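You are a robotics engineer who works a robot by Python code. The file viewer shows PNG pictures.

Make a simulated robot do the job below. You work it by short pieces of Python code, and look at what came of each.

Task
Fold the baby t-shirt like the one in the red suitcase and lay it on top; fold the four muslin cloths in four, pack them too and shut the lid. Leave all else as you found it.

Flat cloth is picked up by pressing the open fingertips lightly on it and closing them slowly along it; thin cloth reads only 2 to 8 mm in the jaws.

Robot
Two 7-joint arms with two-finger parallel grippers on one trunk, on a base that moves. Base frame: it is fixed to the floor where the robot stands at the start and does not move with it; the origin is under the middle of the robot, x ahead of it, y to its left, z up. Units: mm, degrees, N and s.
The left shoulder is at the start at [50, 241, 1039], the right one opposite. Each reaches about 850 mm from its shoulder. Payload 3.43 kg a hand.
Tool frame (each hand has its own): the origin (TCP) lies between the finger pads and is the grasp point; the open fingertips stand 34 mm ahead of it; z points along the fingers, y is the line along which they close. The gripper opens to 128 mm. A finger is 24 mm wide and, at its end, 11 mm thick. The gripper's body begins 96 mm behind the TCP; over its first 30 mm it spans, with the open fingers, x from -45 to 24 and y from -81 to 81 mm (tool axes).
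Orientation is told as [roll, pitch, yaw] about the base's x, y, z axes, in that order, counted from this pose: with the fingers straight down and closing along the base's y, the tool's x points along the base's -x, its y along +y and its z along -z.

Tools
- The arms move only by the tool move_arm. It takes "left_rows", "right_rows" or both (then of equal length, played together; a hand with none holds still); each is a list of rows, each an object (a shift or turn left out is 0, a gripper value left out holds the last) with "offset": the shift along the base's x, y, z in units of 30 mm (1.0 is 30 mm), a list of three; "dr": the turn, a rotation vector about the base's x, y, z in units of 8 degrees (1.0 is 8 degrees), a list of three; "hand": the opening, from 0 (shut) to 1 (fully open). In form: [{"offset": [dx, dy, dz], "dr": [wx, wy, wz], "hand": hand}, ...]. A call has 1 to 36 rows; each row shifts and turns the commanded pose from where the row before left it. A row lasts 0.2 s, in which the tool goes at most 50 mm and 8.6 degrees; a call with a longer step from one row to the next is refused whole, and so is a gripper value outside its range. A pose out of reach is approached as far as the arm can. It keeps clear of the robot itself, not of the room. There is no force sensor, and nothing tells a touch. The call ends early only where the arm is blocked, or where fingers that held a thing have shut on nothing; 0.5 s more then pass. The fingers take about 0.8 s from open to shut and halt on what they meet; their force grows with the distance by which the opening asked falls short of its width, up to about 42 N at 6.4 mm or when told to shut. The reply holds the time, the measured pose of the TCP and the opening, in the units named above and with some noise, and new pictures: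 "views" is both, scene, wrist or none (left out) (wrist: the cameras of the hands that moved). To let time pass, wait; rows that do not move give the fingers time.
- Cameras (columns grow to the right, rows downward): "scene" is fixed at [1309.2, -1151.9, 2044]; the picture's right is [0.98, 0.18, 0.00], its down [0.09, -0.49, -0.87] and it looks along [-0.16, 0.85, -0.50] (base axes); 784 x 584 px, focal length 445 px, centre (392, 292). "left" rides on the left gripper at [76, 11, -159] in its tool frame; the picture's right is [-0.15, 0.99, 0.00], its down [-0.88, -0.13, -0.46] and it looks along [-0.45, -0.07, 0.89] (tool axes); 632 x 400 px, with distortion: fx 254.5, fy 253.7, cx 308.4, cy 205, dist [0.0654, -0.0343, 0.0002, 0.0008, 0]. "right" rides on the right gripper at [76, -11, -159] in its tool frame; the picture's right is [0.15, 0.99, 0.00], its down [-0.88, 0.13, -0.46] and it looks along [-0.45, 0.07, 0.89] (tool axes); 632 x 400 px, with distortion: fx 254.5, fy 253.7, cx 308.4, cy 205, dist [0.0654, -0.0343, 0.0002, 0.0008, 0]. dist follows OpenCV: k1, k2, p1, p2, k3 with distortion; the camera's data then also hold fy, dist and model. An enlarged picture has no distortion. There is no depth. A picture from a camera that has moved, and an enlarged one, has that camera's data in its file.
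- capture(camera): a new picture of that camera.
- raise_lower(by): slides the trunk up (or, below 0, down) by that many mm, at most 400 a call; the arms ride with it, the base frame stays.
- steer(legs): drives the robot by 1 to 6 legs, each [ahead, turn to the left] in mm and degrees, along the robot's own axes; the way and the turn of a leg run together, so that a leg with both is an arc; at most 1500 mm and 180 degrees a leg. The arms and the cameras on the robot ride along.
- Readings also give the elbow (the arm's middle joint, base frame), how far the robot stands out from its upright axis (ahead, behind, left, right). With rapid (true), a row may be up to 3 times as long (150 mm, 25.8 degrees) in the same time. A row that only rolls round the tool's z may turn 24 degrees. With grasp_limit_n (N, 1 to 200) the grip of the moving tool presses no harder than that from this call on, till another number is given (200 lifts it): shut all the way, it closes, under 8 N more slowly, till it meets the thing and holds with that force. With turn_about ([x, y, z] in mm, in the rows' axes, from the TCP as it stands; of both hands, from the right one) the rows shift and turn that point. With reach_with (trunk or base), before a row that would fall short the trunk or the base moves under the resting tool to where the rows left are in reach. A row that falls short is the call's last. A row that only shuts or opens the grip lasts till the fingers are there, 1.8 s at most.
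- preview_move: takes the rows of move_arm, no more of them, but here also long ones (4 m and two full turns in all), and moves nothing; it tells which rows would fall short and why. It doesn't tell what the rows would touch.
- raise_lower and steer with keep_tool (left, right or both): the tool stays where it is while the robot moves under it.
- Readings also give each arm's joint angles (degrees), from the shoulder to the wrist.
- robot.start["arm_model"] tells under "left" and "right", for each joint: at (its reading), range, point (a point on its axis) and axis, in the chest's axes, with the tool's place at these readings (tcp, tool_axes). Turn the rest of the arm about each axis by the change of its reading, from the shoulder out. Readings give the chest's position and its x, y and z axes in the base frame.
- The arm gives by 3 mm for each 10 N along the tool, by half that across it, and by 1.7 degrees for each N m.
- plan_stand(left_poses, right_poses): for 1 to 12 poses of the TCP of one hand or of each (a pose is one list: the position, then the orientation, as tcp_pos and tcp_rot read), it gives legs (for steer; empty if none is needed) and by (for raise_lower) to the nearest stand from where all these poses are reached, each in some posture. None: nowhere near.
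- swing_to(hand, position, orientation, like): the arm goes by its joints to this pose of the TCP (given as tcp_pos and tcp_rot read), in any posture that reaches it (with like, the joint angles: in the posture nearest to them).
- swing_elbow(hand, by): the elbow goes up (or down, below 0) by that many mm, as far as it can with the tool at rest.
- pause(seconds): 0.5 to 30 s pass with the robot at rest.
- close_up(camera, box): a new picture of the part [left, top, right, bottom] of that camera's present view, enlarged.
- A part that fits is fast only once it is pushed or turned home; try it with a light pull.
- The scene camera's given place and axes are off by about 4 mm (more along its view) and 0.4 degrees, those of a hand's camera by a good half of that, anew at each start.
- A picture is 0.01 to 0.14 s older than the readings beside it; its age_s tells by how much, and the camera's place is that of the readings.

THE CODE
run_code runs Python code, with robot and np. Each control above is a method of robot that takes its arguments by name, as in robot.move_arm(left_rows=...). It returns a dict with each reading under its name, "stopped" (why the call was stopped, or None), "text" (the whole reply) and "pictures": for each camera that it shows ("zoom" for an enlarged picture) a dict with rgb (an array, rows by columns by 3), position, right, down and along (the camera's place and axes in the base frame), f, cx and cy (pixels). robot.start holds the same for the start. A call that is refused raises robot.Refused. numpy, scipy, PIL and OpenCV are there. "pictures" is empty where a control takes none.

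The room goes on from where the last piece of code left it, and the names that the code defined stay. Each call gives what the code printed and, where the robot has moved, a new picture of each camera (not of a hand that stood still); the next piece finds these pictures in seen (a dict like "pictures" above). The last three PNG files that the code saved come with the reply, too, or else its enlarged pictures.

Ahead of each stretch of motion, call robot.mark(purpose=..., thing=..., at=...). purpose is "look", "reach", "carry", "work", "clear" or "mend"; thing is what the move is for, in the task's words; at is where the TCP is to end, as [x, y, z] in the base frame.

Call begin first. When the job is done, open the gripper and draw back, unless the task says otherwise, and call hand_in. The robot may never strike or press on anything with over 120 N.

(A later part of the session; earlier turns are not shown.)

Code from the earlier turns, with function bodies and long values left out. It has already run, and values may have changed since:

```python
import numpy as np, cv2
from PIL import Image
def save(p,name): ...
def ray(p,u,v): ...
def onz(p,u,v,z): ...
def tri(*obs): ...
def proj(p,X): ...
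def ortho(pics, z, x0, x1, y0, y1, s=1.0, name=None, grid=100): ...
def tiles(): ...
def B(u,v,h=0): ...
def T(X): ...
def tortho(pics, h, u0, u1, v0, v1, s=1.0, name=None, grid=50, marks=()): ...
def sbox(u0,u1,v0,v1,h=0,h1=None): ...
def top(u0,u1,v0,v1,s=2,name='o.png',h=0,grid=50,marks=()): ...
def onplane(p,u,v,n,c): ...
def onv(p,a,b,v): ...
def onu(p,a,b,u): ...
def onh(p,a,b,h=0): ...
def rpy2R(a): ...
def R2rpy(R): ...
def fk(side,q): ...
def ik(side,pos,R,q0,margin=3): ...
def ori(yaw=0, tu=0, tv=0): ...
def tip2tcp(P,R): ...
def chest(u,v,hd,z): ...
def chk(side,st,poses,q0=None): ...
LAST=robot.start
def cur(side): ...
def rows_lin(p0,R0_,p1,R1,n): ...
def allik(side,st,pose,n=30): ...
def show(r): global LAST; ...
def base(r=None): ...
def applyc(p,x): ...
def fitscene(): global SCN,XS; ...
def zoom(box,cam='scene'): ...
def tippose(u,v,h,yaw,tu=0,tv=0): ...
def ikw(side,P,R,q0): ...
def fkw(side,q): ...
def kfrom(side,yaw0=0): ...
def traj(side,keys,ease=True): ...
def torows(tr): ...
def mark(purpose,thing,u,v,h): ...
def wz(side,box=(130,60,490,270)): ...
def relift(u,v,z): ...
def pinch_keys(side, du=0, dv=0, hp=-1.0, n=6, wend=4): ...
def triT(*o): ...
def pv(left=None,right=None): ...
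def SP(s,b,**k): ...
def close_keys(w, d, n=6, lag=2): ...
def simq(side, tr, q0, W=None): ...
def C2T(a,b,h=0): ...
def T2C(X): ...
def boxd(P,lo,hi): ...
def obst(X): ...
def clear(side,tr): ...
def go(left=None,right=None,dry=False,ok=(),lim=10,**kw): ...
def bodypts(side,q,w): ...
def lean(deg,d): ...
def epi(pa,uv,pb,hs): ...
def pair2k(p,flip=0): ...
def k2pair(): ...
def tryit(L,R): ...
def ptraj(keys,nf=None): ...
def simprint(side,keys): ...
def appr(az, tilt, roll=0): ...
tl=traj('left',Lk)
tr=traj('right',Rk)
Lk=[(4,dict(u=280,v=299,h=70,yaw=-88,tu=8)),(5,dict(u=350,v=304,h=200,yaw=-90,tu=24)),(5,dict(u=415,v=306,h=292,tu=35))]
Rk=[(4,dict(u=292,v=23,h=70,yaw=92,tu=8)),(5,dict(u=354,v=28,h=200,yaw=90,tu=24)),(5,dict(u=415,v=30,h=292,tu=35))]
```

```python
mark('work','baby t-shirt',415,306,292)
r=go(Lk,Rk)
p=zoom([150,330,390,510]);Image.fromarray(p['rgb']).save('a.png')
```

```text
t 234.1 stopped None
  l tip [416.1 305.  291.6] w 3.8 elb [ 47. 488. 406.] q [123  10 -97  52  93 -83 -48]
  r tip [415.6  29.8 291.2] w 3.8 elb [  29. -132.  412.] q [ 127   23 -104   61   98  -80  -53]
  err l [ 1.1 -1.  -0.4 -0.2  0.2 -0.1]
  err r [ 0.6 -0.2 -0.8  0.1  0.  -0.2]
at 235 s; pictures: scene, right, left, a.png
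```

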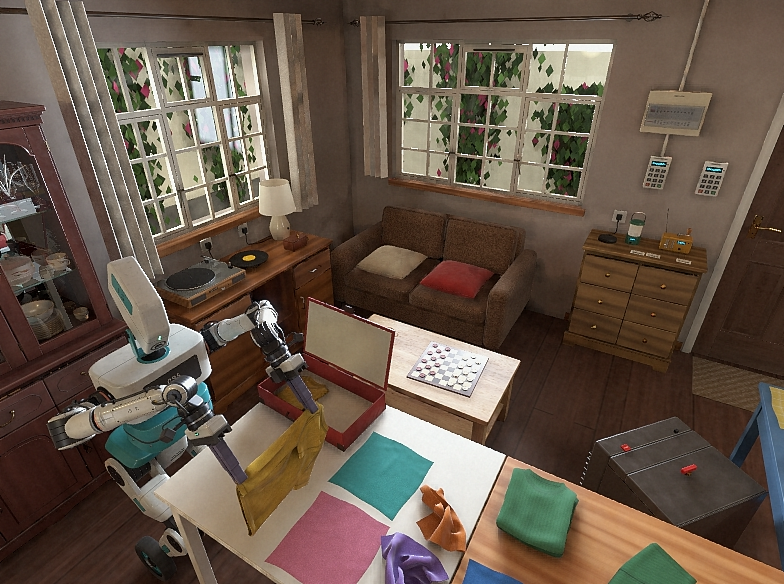

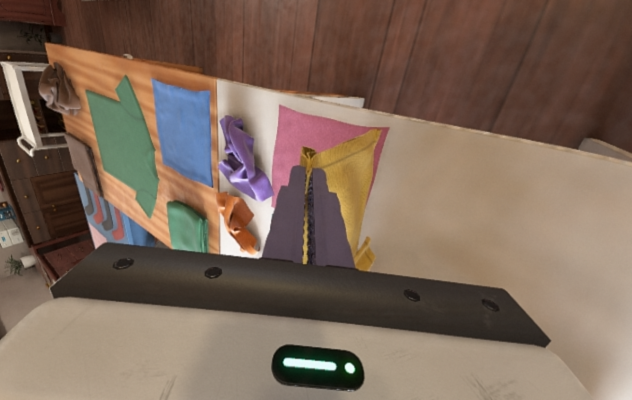

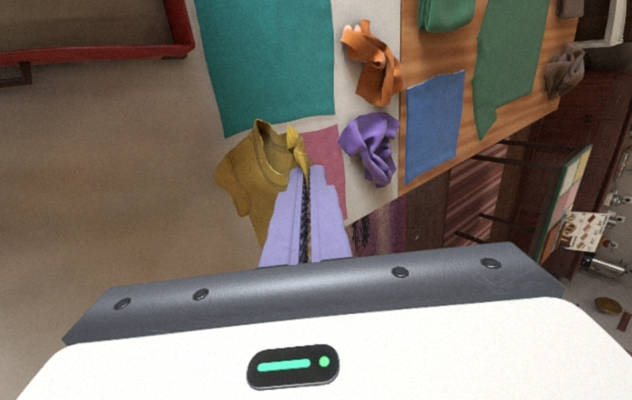

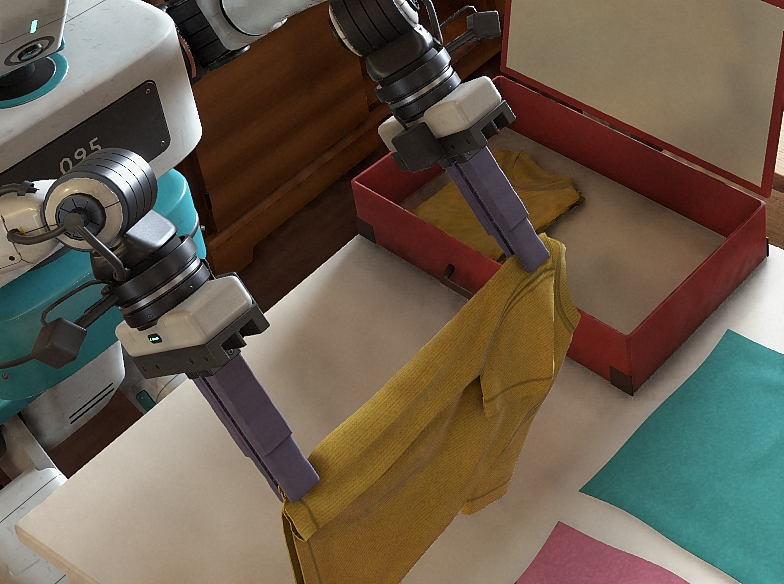

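```python
k=[(3,dict(u=402,h=255,tu=33)),(5,dict(u=300,h=160,tu=28)),(5,dict(u=200,h=70,tu=23)),(5,dict(u=126,h=15,tu=20)),(3,dict(w=30,dh=1)),(1,dict(dh=1)),(4,dict(u=118,h=70,tu=16))]
go(k,k,dry=True)
mark('work','baby t-shirt',126,306,15)
r=go(k,k)
top(-20,460,-20,460,2,'a.png',3)
```

```text
left clearance {} end q [ 120.   33. -100.  127.   98.  -81.    2.] elb [ 24. 603. 371.] ikerr 0
right clearance {} end q [ 129.   50. -111.  134.   98.  -78.   -9.] elb [ -38. -257.  366.] ikerr 0
left rows 26 max step 31 mm 1.4 deg
right rows 26 max step 31 mm 1.4 deg
PREVIEW: every row is in reach
t 241.6 stopped None
  l tip [118.7 304.8  70.2] w 29.6 elb [ 23. 602. 371.] q [ 120   32 -100  127   98  -81    2]
  r tip [118.1  30.7  69.9] w 29.9 elb [ -38. -255.  369.] q [ 129   50 -111  134   99  -78   -9]
  err l [ 0.7 -1.2  0.2  0.2 -0.1 -0.1]
  err r [ 0.1  0.7 -0.1  0.1  0.  -0.2]
at 242 s; pictures: scene, right, left, a.png
```

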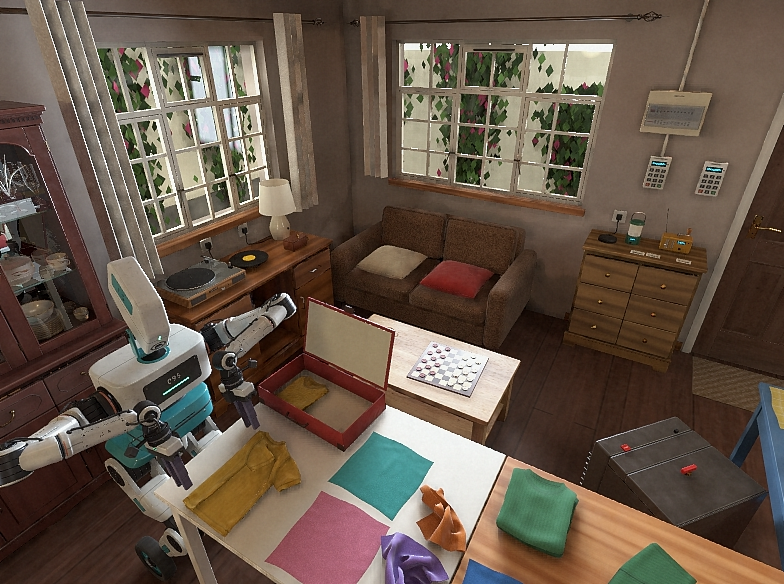

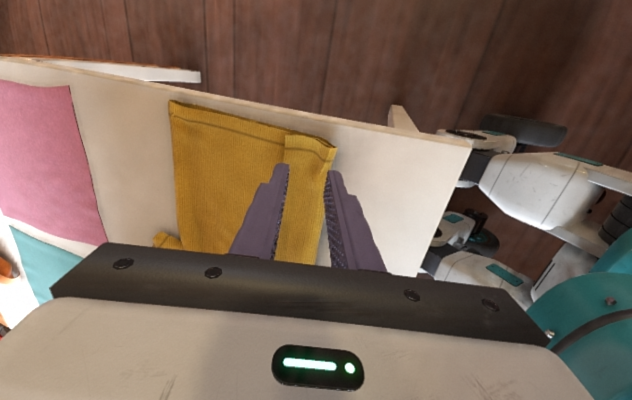

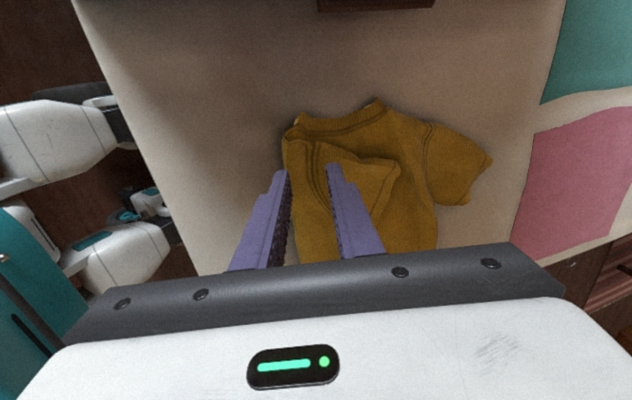

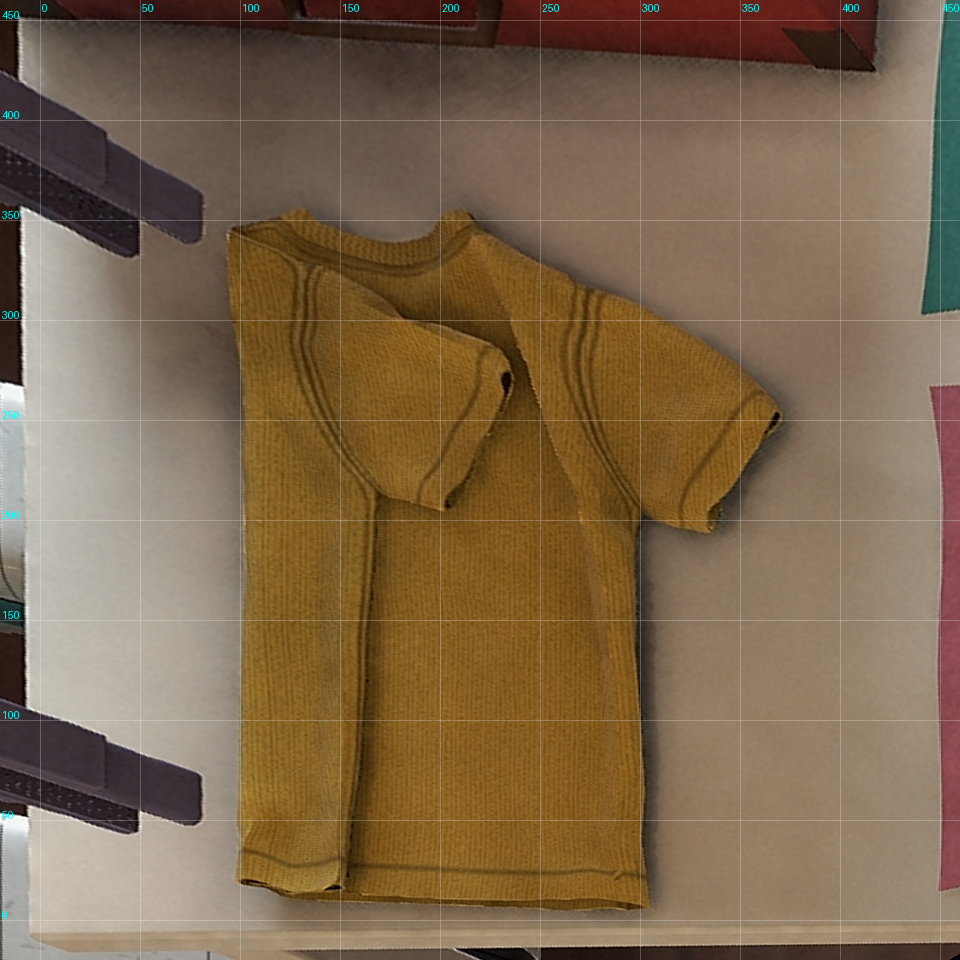

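```python
top(80,400,140,380,3.2,'a.png',3,grid=20)
l=zoom([250,70,520,250],'left');Image.fromarray(l['rgb']).save('b.png')
tortho(l,3,80,400,140,380,3.2,'c.png',grid=20)
```

```text
at 242 s; pictures: a.png, b.png, c.png
```

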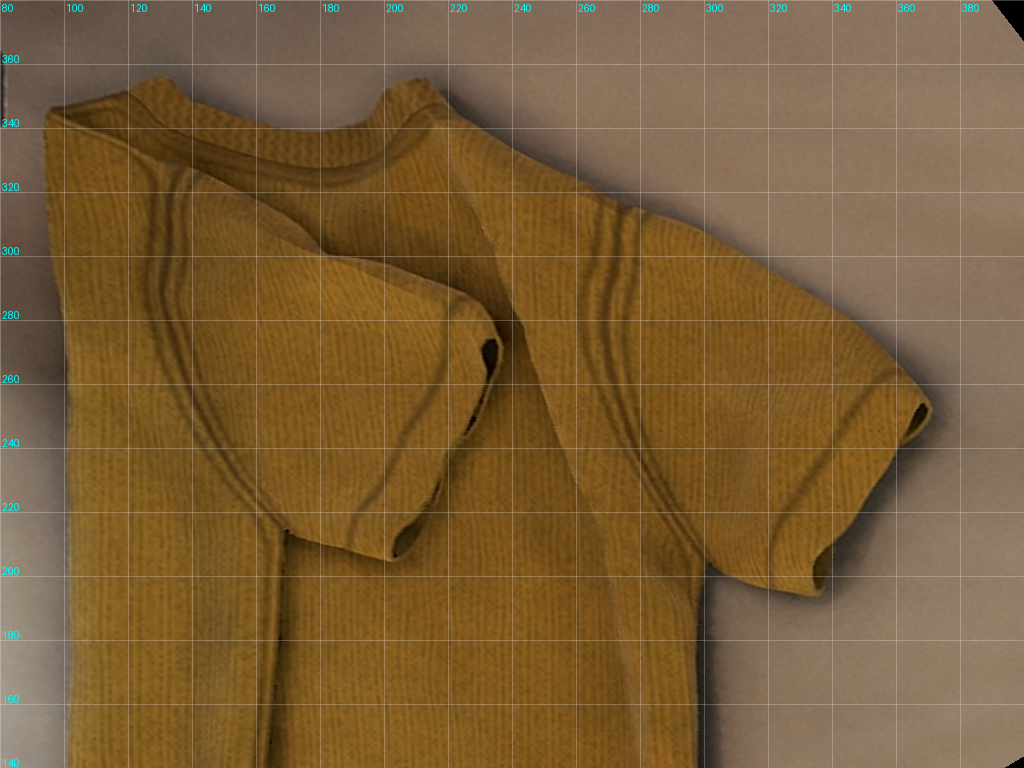

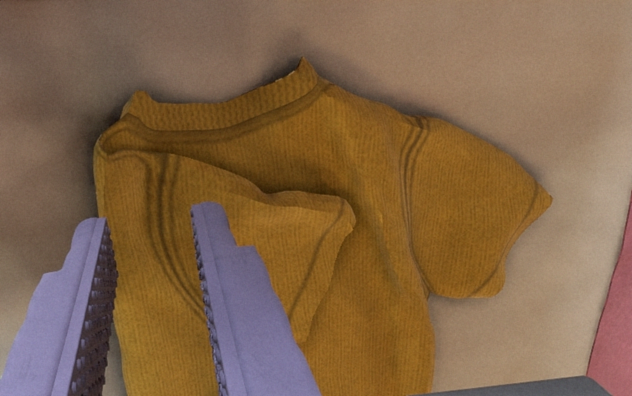

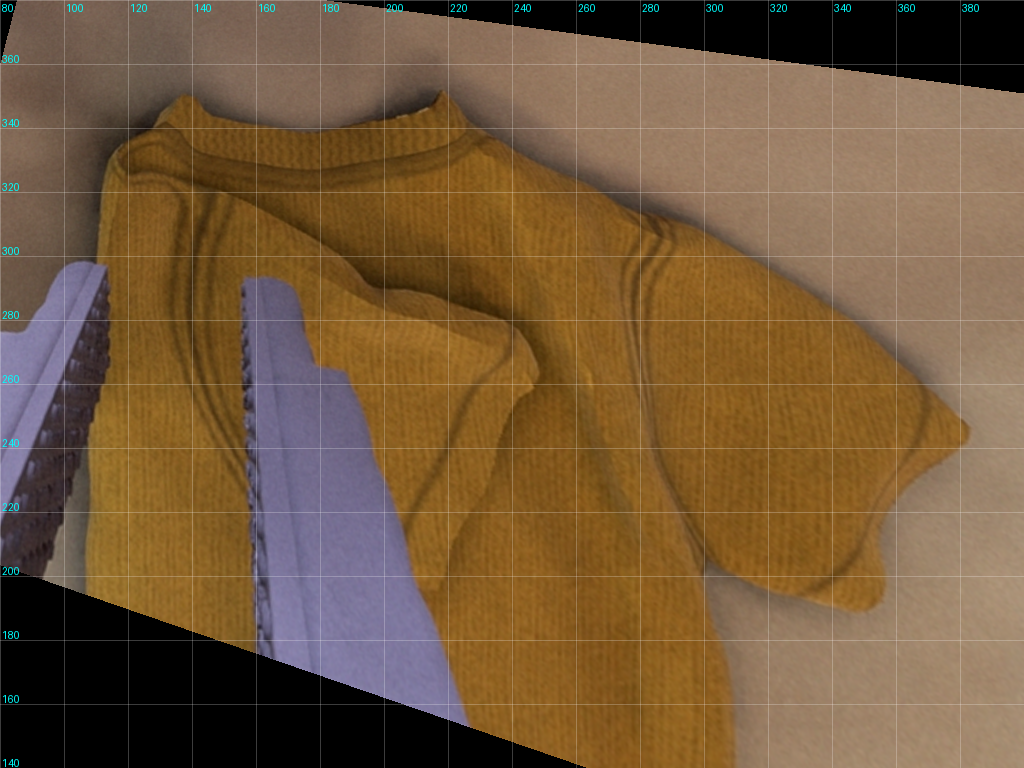

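```python
Lk=[(7,dict(u=335,v=248,h=55,tu=6,tv=-8,w=34)),(3,dict(u=354,v=240,h=14,tu=0,tv=-10)),(2,dict(h=0.3)),(1,dict(dh=0))]+close_keys(34,[-17,0])
Rk=[(7,dict(u=272,v=25,h=50,tu=4,w=26)),(3,dict(u=286,v=24,h=12,tu=0)),(2,dict(h=-1.2)),(1,dict(dh=0))]+close_keys(26,[-13,0])
go(Lk,Rk,dry=True)
top(220,340,-20,100,6,'a.png',3,grid=20)
```

```text
left clearance {} end q [ 97.   6. -99.  47. 108. -82. -50.] elb [ 96. 466. 272.] ikerr 0
right clearance {} end q [ 109.   31. -114.   82.  108.  -79.  -44.] elb [  54. -175.  321.] ikerr 0
left rows 22 max step 42 mm 2.6 deg
right rows 22 max step 30 mm 2.1 deg
PREVIEW: every row is in reach
at 242 s; pictures: scene, a.png
```

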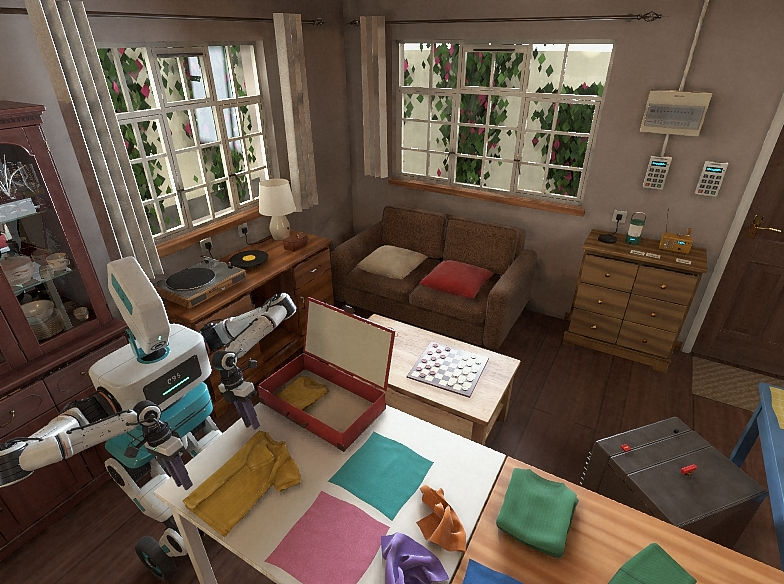

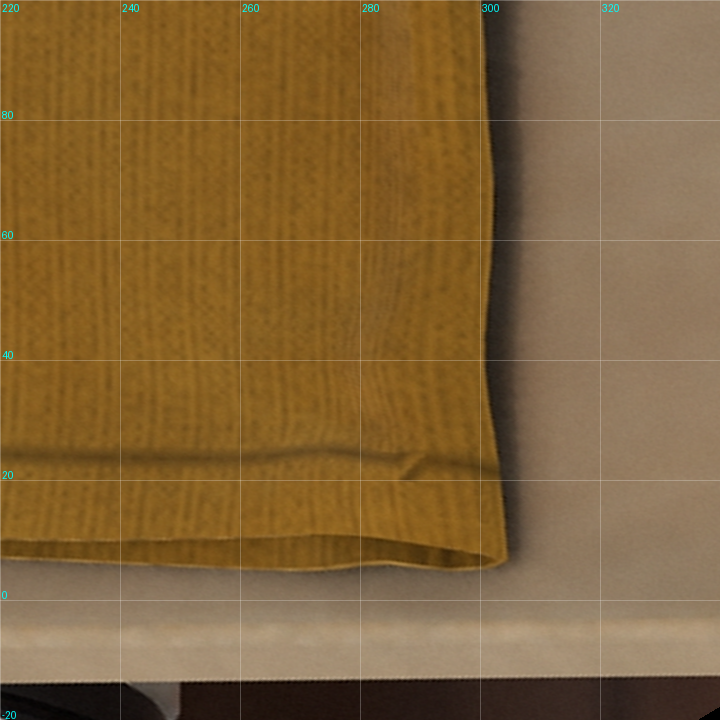

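```python
Rk=[(7,dict(u=272,v=24,h=50,tu=4,w=26)),(3,dict(u=287,v=22,h=12,tu=0)),(2,dict(h=-1.2)),(1,dict(dh=0))]+close_keys(26,[-13,0])
mark('reach','baby t-shirt',337,240,0)
r=go(Lk,Rk)
a=zoom([200,70,420,230],'left');b=zoom([200,90,420,250],'right')
Image.fromarray(np.vstack([a['rgb'],b['rgb']])).save('b.png')
top(60,420,-20,380,2.2,'a.png',3)
```

```text
t 247.1 stopped None
  l tip [339.  239.1   4.5] w 3.2 elb [ 95. 464. 274.] q [  97    6 -100   47  109  -82  -51]
  r tip [275.7  22.5   2.6] w 2.6 elb [  53. -175.  322.] q [ 110   31 -114   82  108  -79  -44]
  err l [ 2.  -0.9  3.3  0.   0.4 -0.1]
  err r [ 1.7  0.5  2.9  0.2  0.6 -0.1]
at 247 s; pictures: scene, right, left, b.png, a.png
```

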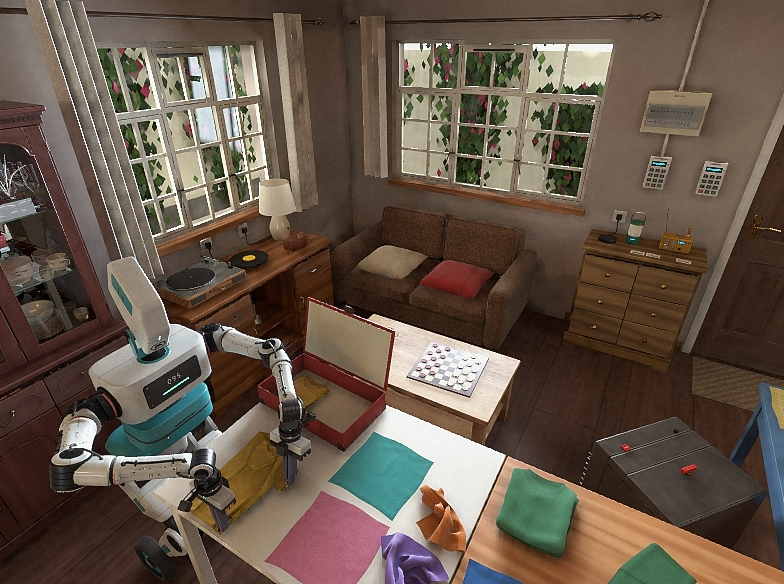

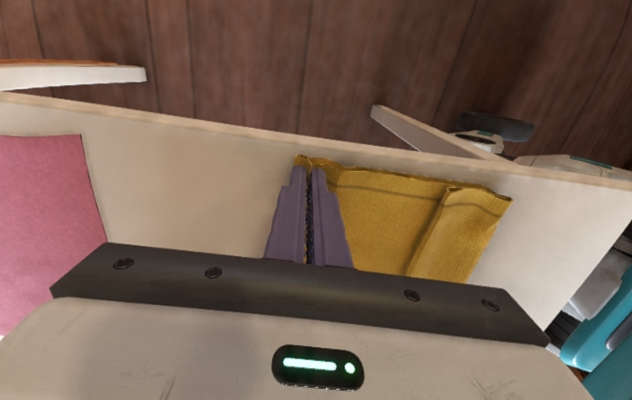

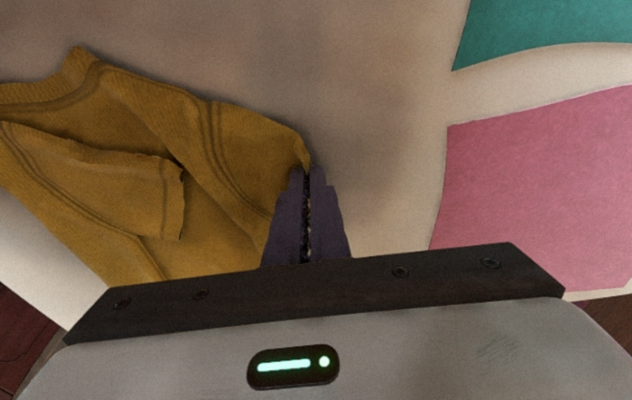

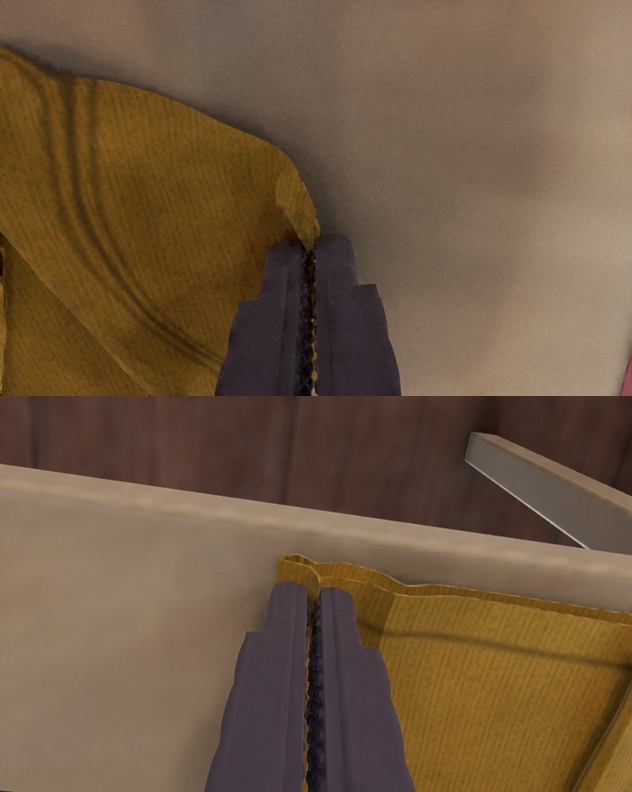

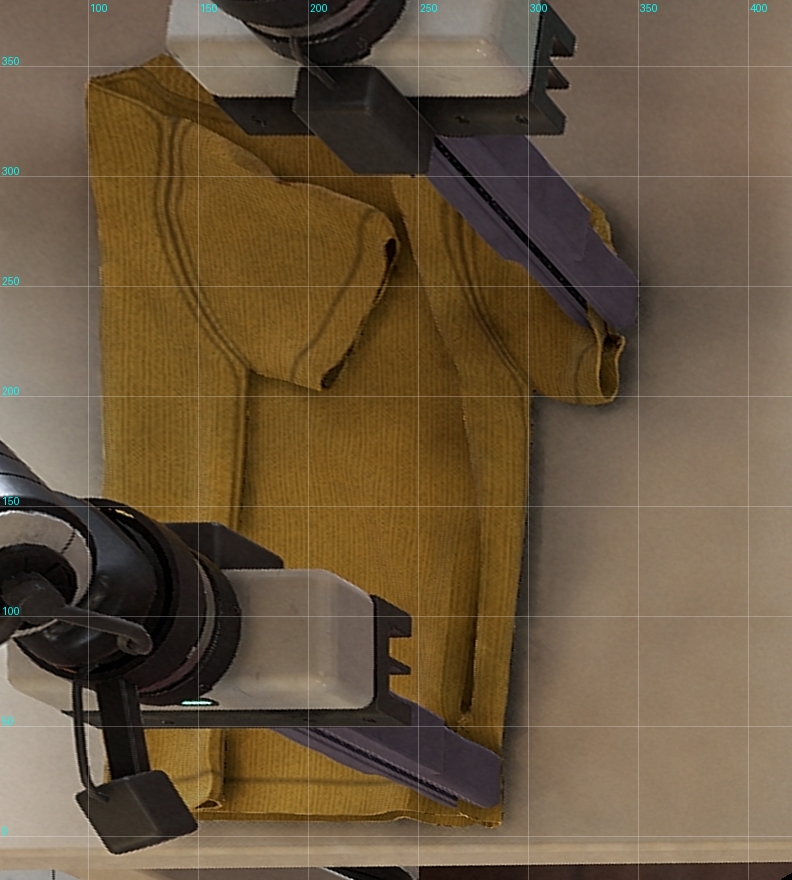

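```python
Lk=[(3,dict(u=322,h=42,tu=6,tv=-8)),(4,dict(u=262,h=76,tu=18,tv=-3)),(4,dict(u=205,h=54,tu=30,tv=0)),(3,dict(u=184,h=30,tu=36))]
Rk=[(3,dict(u=271,h=12,tu=8)),(4,dict(u=260,h=23,tu=24)),(4,dict(u=248,h=23,tu=39)),(3,dict(u=242,h=19,tu=46))]
go(Lk,Rk,dry=True)
mark('work','baby t-shirt',184,240,30)
r=go(Lk,Rk)
a=zoom([200,70,420,230],'left');b=zoom([200,90,420,250],'right')
Image.fromarray(np.vstack([a['rgb'],b['rgb']])).save('b.png')
top(60,420,-20,380,2.2,'a.png',8)
```

```text
left clearance {} end q [ 119.   14. -112.  125.   70.  -75.   25.] elb [ 58. 509. 378.] ikerr 0
right clearance {} end q [ 116.   48. -126.  136.   41.  -69.   13.] elb [  -6. -250.  323.] ikerr 0
left rows 14 max step 21 mm 3.5 deg
right rows 14 max step 6 mm 4.3 deg
PREVIEW: every row is in reach
t 250.2 stopped None
  l tip [184.6 239.1  30.1] w 2.9 elb [ 61. 513. 372.] q [ 117   14 -111  125   69  -76   24]
  r tip [242.2  22.2  18.8] w 2.6 elb [  -5. -251.  321.] q [ 115   48 -125  136   41  -70   12]
  err l [ 0.6 -0.9  0.1  0.1  0.  -0.3]
  err r [ 0.2  0.2 -0.2 -0.1  0.1 -0.1]
at 250 s; pictures: scene, right, left, b.png, a.png
```

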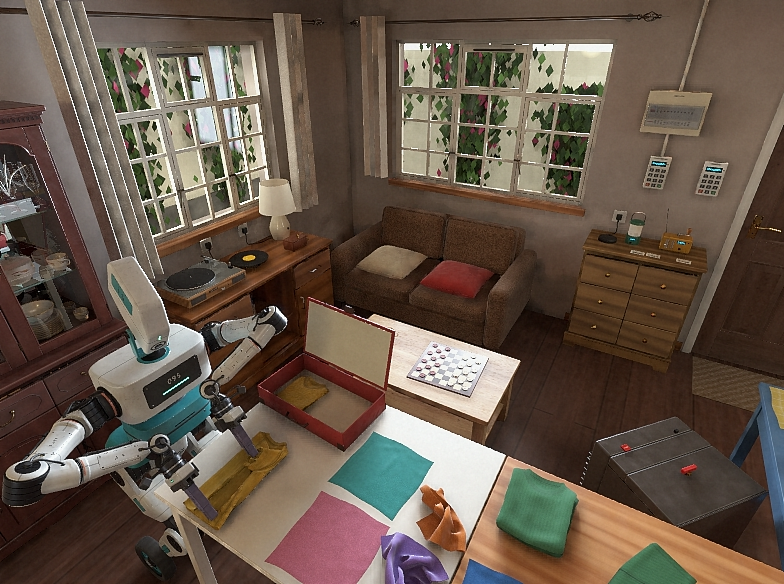

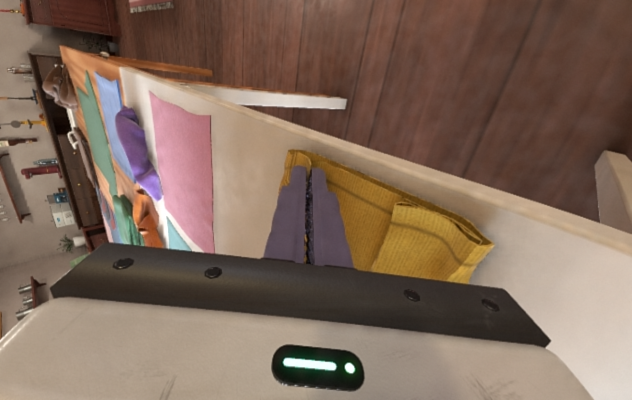

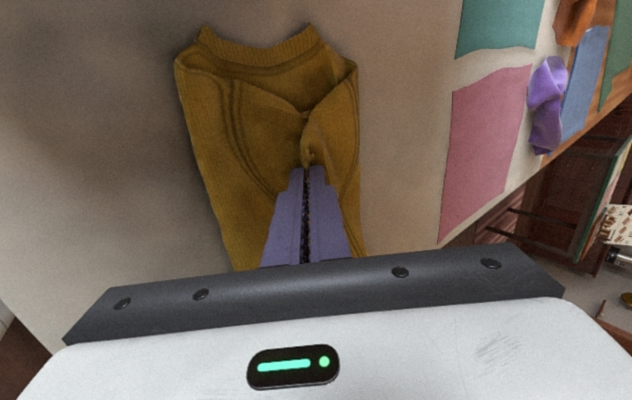

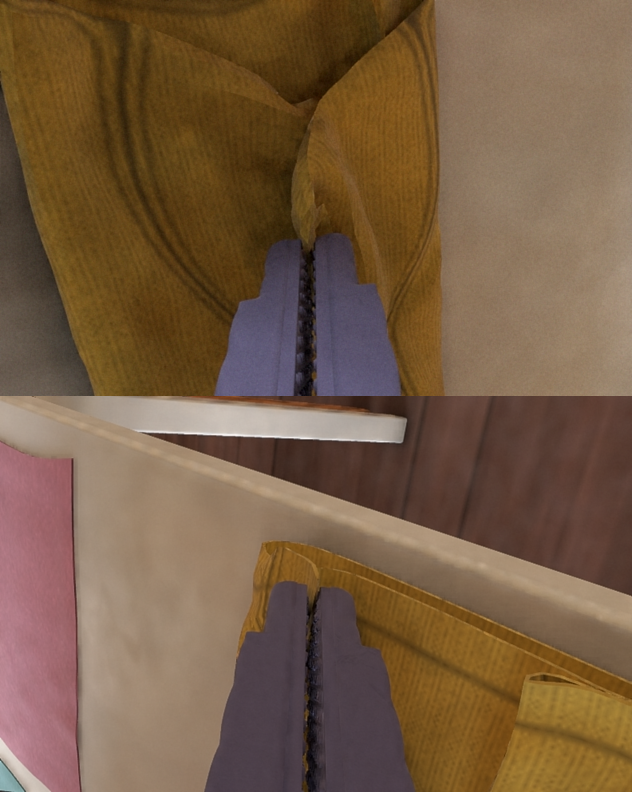

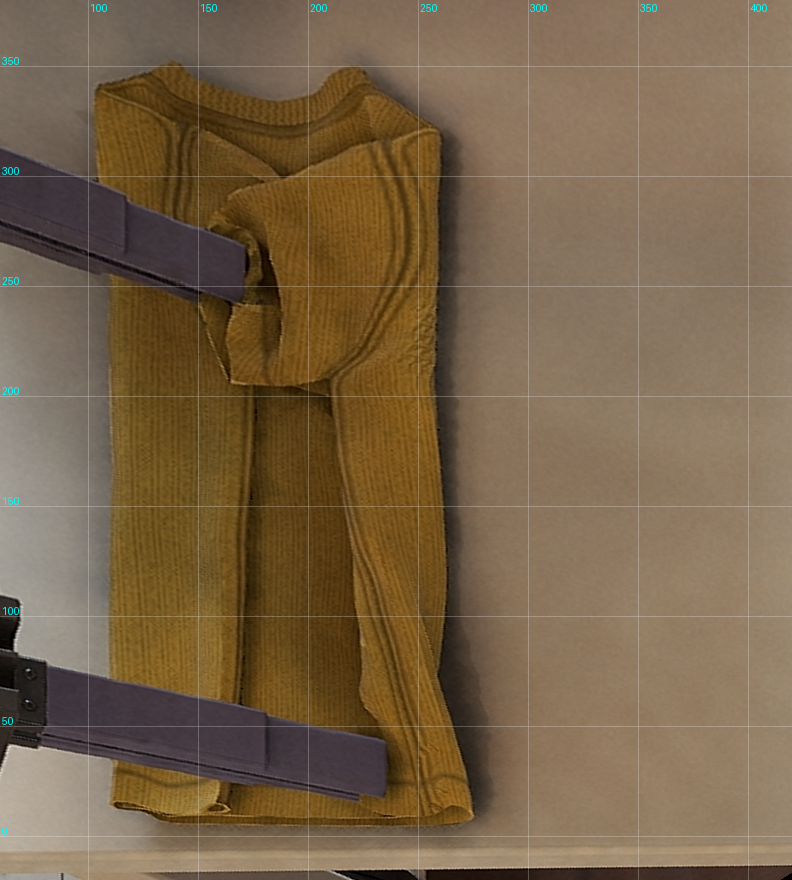

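```python
Lk=[(4,dict(u=183,h=29,tu=32)),(3,dict(w=30,h=31,u=176,tu=22)),(1,dict(du=-2,tu=18))]
Rk=[(4,dict(u=215,h=18,tu=46)),(3,dict(w=20,h=22,u=212,tu=44)),(1,dict(du=-1))]
mark('work','baby t-shirt',212,22,22)
r=go(Lk,Rk)
a=zoom([200,70,420,230],'left');b=zoom([200,90,420,250],'right')
Image.fromarray(np.vstack([a['rgb'],b['rgb']])).save('b.png')
top(60,420,-20,380,2.2,'a.png',8)
```

```text
t 252.4 stopped None
  l tip [175.1 239.4  30.9] w 30.4 elb [ 62. 531. 359.] q [ 114   18 -105  112   91  -75    3]
  r tip [211.9  21.7  22.1] w 20.0 elb [ -13. -256.  327.] q [ 118   50 -125  141   44  -72   13]
  err l [ 1.1 -0.6 -0.1  0.   0.  -0.2]
  err r [ 0.9 -0.3  0.1 -0.1  0.   0.2]
at 252 s; pictures: scene, right, left, b.png, a.png
```

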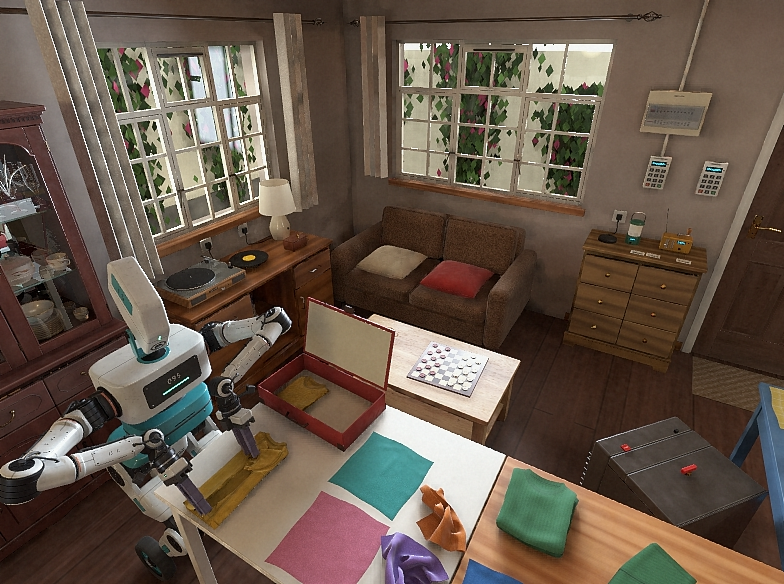

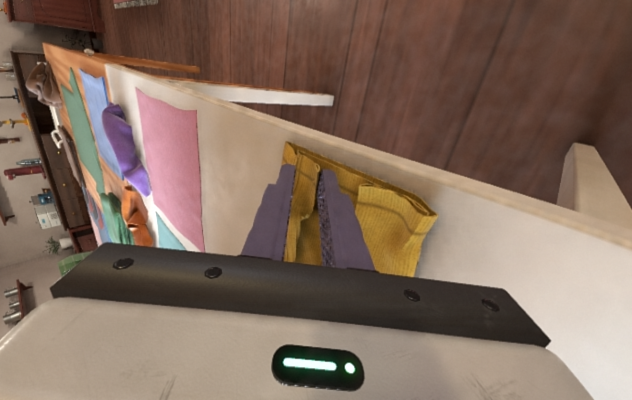

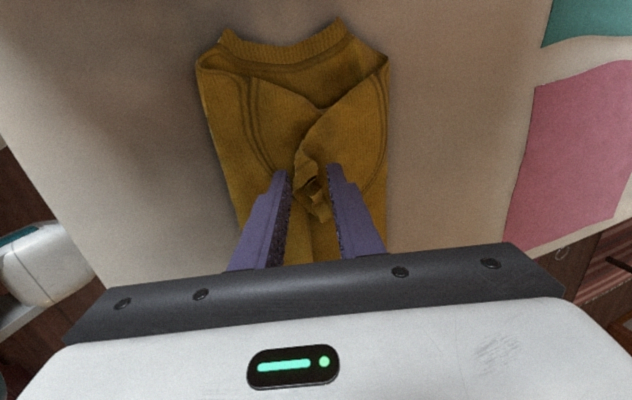

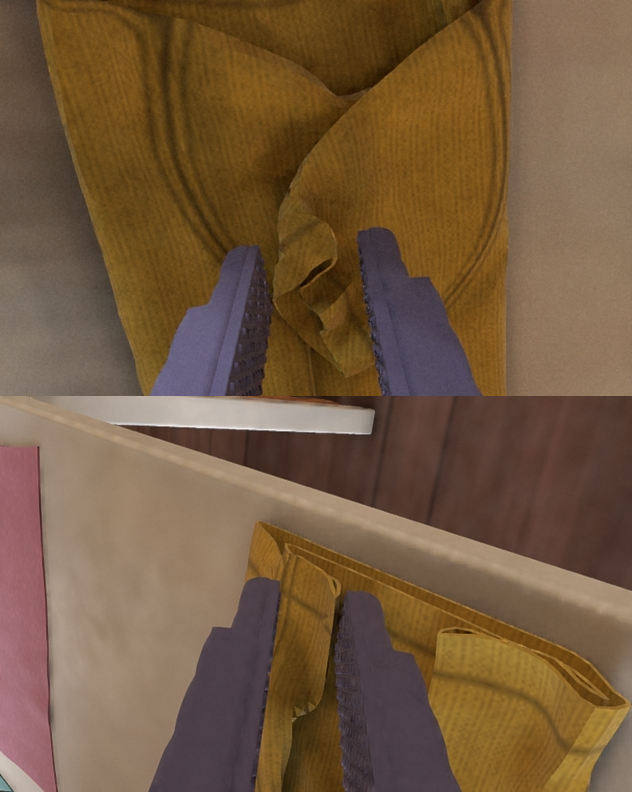

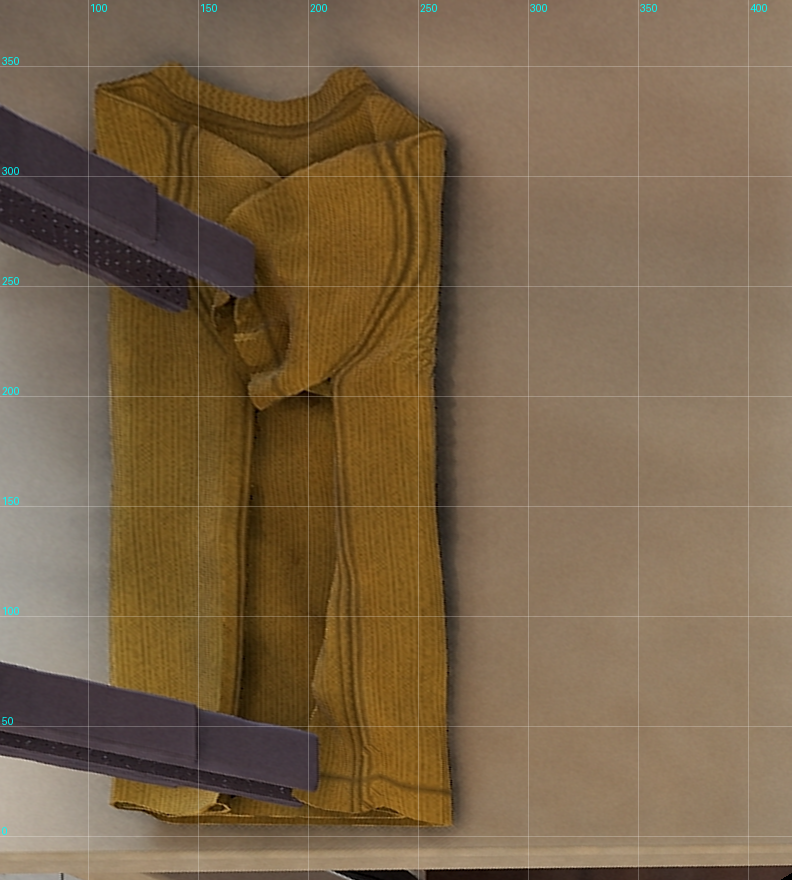

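```python
def dense(side,q,w):
    p,R,pts=fkw(side,q);P=[];r=[]
    for a,b,rad in ((pts[3],pts[5],42),(pts[5],p-140*R[:,2],42)):
        for s in np.linspace(0,1,12):P.append(a+(b-a)*s);r.append(rad)
    for y in np.linspace(-81,81,13):
        for x in (-45 if abs(y)<30 else -24,0,24):
            for z in (-96,-118,-140):P.append(p+R@[x,y,z]);r.append(0)
    for x in (40,58,76):P.append(p+R@[x,11 if side=='left' else -11,-168]);r.append(26)
    for sg in (-1,1):
        for z,th in ((34,11),(15,11),(12,16),(-4,17),(-20,18),(-40,19),(-60,20),(-80,21)):
            for x in (-12,12):P.append(p+R@[x,sg*(w/2+th),z]);r.append(0)
    return np.array(P),np.array(r)
def hh(L,R):
    L=L if isinstance(L,np.ndarray) else traj('left',L);R=R if isinstance(R,np.ndarray) else traj('right',R)
    n=max(len(L),len(R));L=np.vstack([L]+[L[-1:]]*(n-len(L)));R=np.vstack([R]+[R[-1:]]*(n-len(R)))
    a=simq('left',L,LAST['left_joint angles']);b=simq('right',R,LAST['right_joint angles']);o=[]
    for i in range(n):
        P,r=dense('left',a[i][0],L[i,6]);Q,s=dense('right',b[i][0],R[i,6])
        o.append((np.linalg.norm(P[:,None]-Q[None],axis=2)-r[:,None]-s[None]).min())
    print('gap',np.round(o).astype(int))
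Lk=[(2,dict(u=170,h=26,tu=8)),(4,dict(u=122,h=27,tu=6)),(2,dict(u=108,h=50,yaw=-82)),(10,dict(u=128,v=300,h=75,yaw=-6,tu=18,w=42)),(4,dict(u=137,v=305,h=60,yaw=0,tu=18))]
Rk=[(3,dict(u=195,h=50,tu=38,yaw=97)),(6,dict(u=230,v=50,h=85,tu=18,yaw=140)),(6,dict(u=245,v=170,h=90,tu=8,yaw=176,w=42)),(5,dict(u=240,v=285,h=72,yaw=180,tu=8)),(2,dict(u=235,v=296,h=60))]
go(Lk,Rk,dry=True);hh(Lk,Rk)
```

```text
left clearance {} end q [ 127.   30. -111.  126.   97.  -72.   91.] elb [ 13. 591. 400.] ikerr 0
right clearance {} end q [ 114.   -6. -107.   67.  112.  -80. -110.] elb [ 73.  24. 357.] ikerr 3
left rows 22 max step 15 mm 9.8 deg
right rows 22 max step 28 mm 9.2 deg
PREVIEW: every row is in reach
gap [128 127 126 125 123 118 113 112 111 111 110 104  98  91  86  80  70  59
  51  44  40  34  31]
at 252 s; pictures: scene
```

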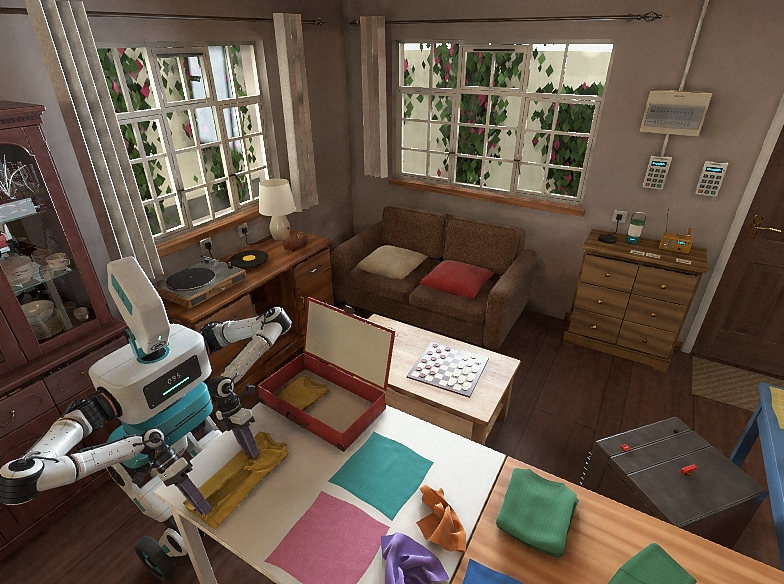

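```python
Lk=[(2,dict(u=170,h=26,tu=8)),(4,dict(u=122,h=27,tu=6)),(2,dict(u=108,h=50,yaw=-82)),(12,dict(u=128,v=300,h=75,yaw=-6,tu=17,w=42)),(3,dict(u=137,v=305,h=60,yaw=0,tu=17))]
Rk=[(3,dict(u=195,h=50,tu=38,yaw=97)),(7,dict(u=230,v=50,h=85,tu=18,yaw=140)),(6,dict(u=245,v=170,h=90,tu=8,yaw=176,w=42)),(5,dict(u=240,v=285,h=72,yaw=180,tu=9)),(2,dict(u=235,v=296,h=60))]
L=traj('left',Lk);R=traj('right',Rk)
mark('work','baby t-shirt',108,240,50)
r=go(L[:9],R[:9])
top(60,420,-20,380,2.2,'a.png',8)
```

```text
t 254.5 stopped None
  l tip [108.7 239.   50.2] w 30.4 elb [ 57. 535. 369.] q [ 116   19 -101  113  106  -79    8]
  r tip [220.4  38.3  79.1] w 20.0 elb [ -16. -228.  383.] q [ 129   43 -118  120   92  -70  -53]
  err l [ 0.7 -1.   0.2  0.3  0.1 -0.1]
  err r [ 0.7  0.7 -0.3  0.1  0.1  0.3]
at 254 s; pictures: scene, right, left, a.png
```

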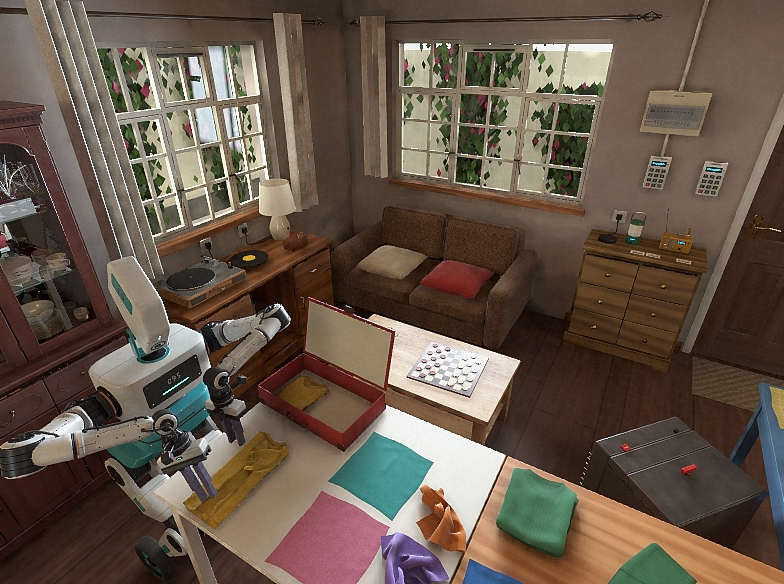

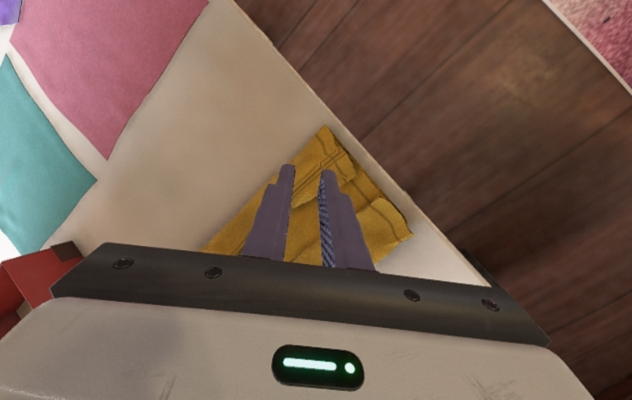

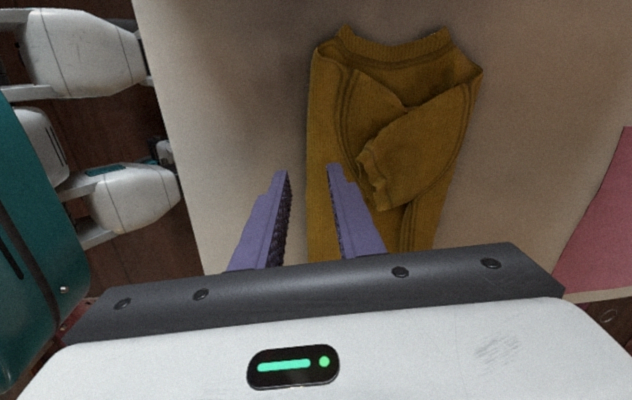

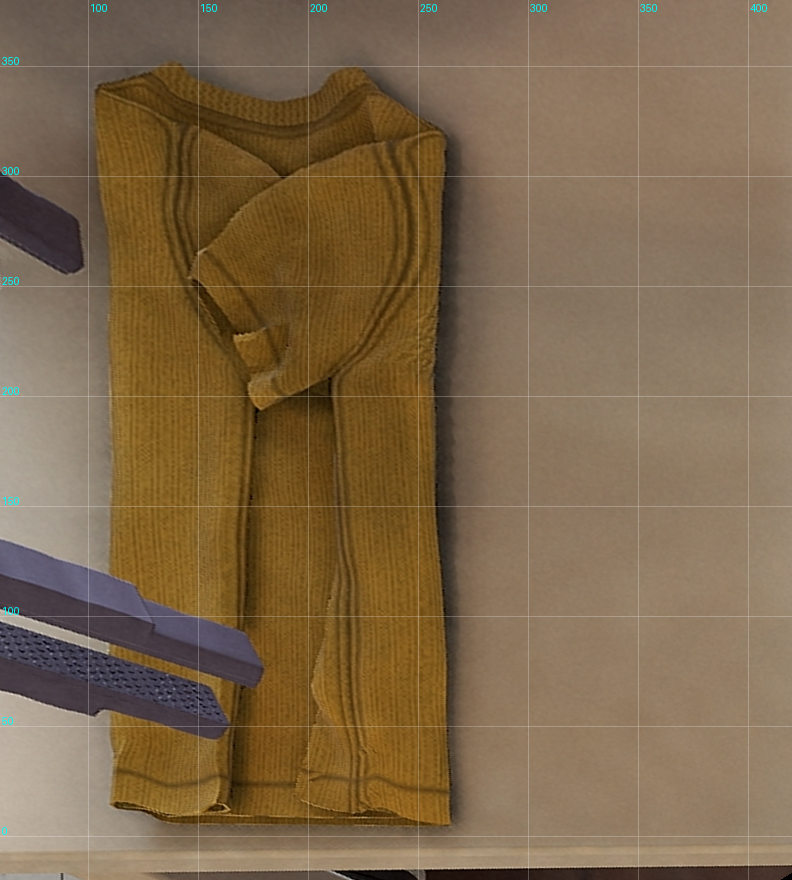

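```python
Lk=[(12,dict(u=128,v=300,h=75,yaw=-6,tu=14,w=38)),(3,dict(u=137,v=304,h=55,yaw=0,tu=13))]
Rk=[(2,dict(u=230,v=52,h=85,tu=18,yaw=141)),(6,dict(u=245,v=170,h=90,tu=8,yaw=176,w=38)),(5,dict(u=240,v=283,h=70,yaw=180,tu=8)),(2,dict(u=236,v=293,h=55))]
go(Lk,Rk,dry=True);hh(Lk,Rk)
```

```text
left clearance {} end q [ 125.   29. -111.  121.  102.  -72.   86.] elb [ 18. 589. 395.] ikerr 0
right clearance {} end q [ 113.   -6. -107.   68.  111.  -79. -110.] elb [ 75.  21. 354.] ikerr 0
left rows 15 max step 10 mm 8.1 deg
right rows 15 max step 28 mm 8.8 deg
PREVIEW: every row is in reach
gap [113 115 116 113 105  97  89  81  75  65  54  44  37  31  24  20]
at 254 s; pictures: scene
```

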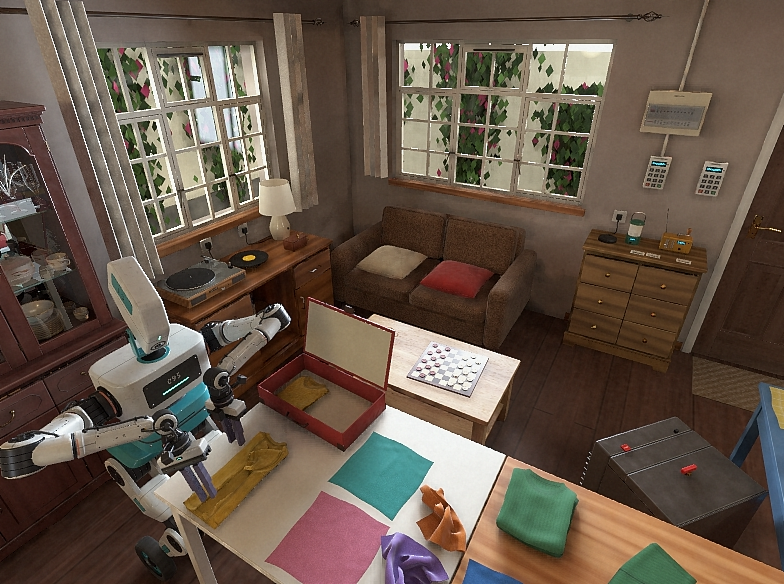

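```python
def pv(L=None,R=None):
    tr={s:(k if isinstance(k,np.ndarray) else traj(s,k)) for s,k in (('left',L),('right',R)) if k is not None}
    n=max(len(t) for t in tr.values());tr={s:np.vstack([t]+[t[-1:]]*(n-len(t))) for s,t in tr.items()}
    idx=np.unique(np.linspace(0,n-1,min(n,37)).round().astype(int))
    print('idx',idx[1:]);print(robot.preview_move(**{s+'_rows':torows(t[idx]) for s,t in tr.items()})['text'])
    for s,t in tr.items():
        res,o=clear(s,t);print(s,{k:v for k,v in res.items() if v[0]<60},'ikerr',np.round([x[2] for x in o]).max(),'q',o[-1][0].round())
Rk=[(2,dict(u=229,v=52,h=85,tu=19,yaw=140)),(6,dict(u=245,v=170,h=90,tu=9,yaw=175,w=38)),(5,dict(u=240,v=283,h=70,yaw=180,tu=8)),(2,dict(u=236,v=293,h=55))]
L2=Lk+[(3,dict(h=5)),(5,dict(v=285,w=0)),(12,dict(v=175,h=98)),(8,dict(v=63,h=32,tv=0)),(3,dict(w=40)),(6,dict(v=-20,h=34,tv=-15)),(6,dict(v=45,h=50,tv=0,w=66)),(3,dict(h=10))]
R2=Rk+[(3,dict(h=4)),(5,dict(v=274,w=0)),(12,dict(v=175,h=90)),(8,dict(v=74,h=32,tv=0)),(3,dict(w=40)),(6,dict(v=-20,h=34,tv=-10)),(6,dict(v=45,h=50,tv=0,w=66)),(3,dict(h=10))]
pv(L2,R2);hh(L2,R2)
```

```text
idx [ 2  3  5  7  8 10 12 14 15 17 19 20 22 24 25 27 29 30 32 34 36 37 39 41
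 42 44 46 47 49 51 53 54 56 58 59 61]
every row is in reach
left {} ikerr 0.0 q [ 115.  -19. -107.   78.  106.  -72.   92.]
right {} ikerr 0.0 q [ 115.   36. -116.  102.  101.  -72. -119.]
gap [113 114 115 111 103  95  87  80  74  64  53  44  37  30  24  20  20  20
  20  20  20  20  20  20  20  20  20  20  20  20  19  19  19  19  19  19
  19  19  19  19  18  17  16  16  16  16  16  17  18  20  21  20  20  20
  21  21  19  18  17  18  19  19]
at 254 s; pictures: scene
```

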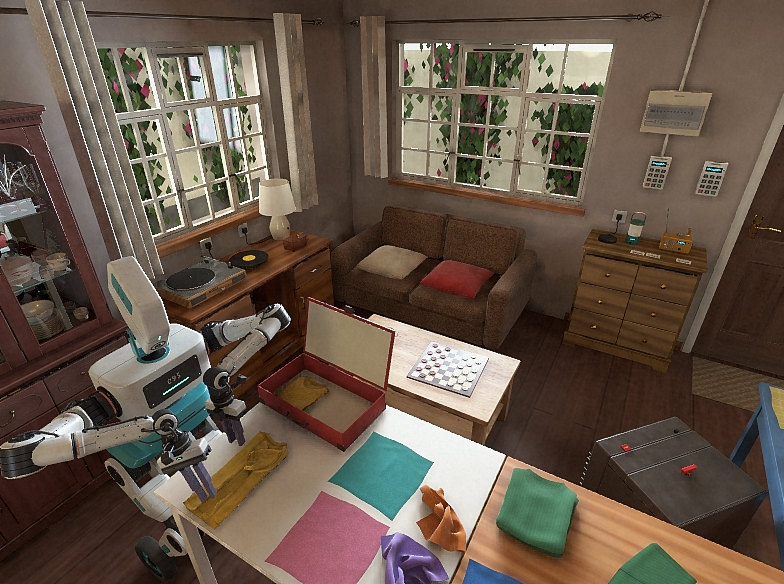

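```python
mark('reach','baby t-shirt',137,304,5)
r=go(Lk,Rk)
tortho(seen['left'] if False else robot.capture(camera='left')['pictures']['left'],10,80,290,220,380,3,'a.png',grid=20,marks=[(137,304),(236,293)])
tortho(robot.capture(camera='right')['pictures']['right'],10,80,290,220,380,3,'b.png',grid=20,marks=[(137,304),(236,293)])
```

```text
t 258.0 stopped None
  l tip [137.9 303.5  54.6] w 36.5 elb [ 19. 588. 395.] q [ 125   29 -111  121  102  -72   86]
  r tip [236.4 293.   54.6] w 38.0 elb [ 75.  21. 352.] q [ 113   -6 -106   68  110  -80 -110]
  err l [  0.9  -0.5  -0.4   0.  -13.    0. ]
  err r [ 0.4 -0.  -0.4  0.2  0.1 -0.2]
at 258 s; pictures: scene, right, left, a.png, b.png
```

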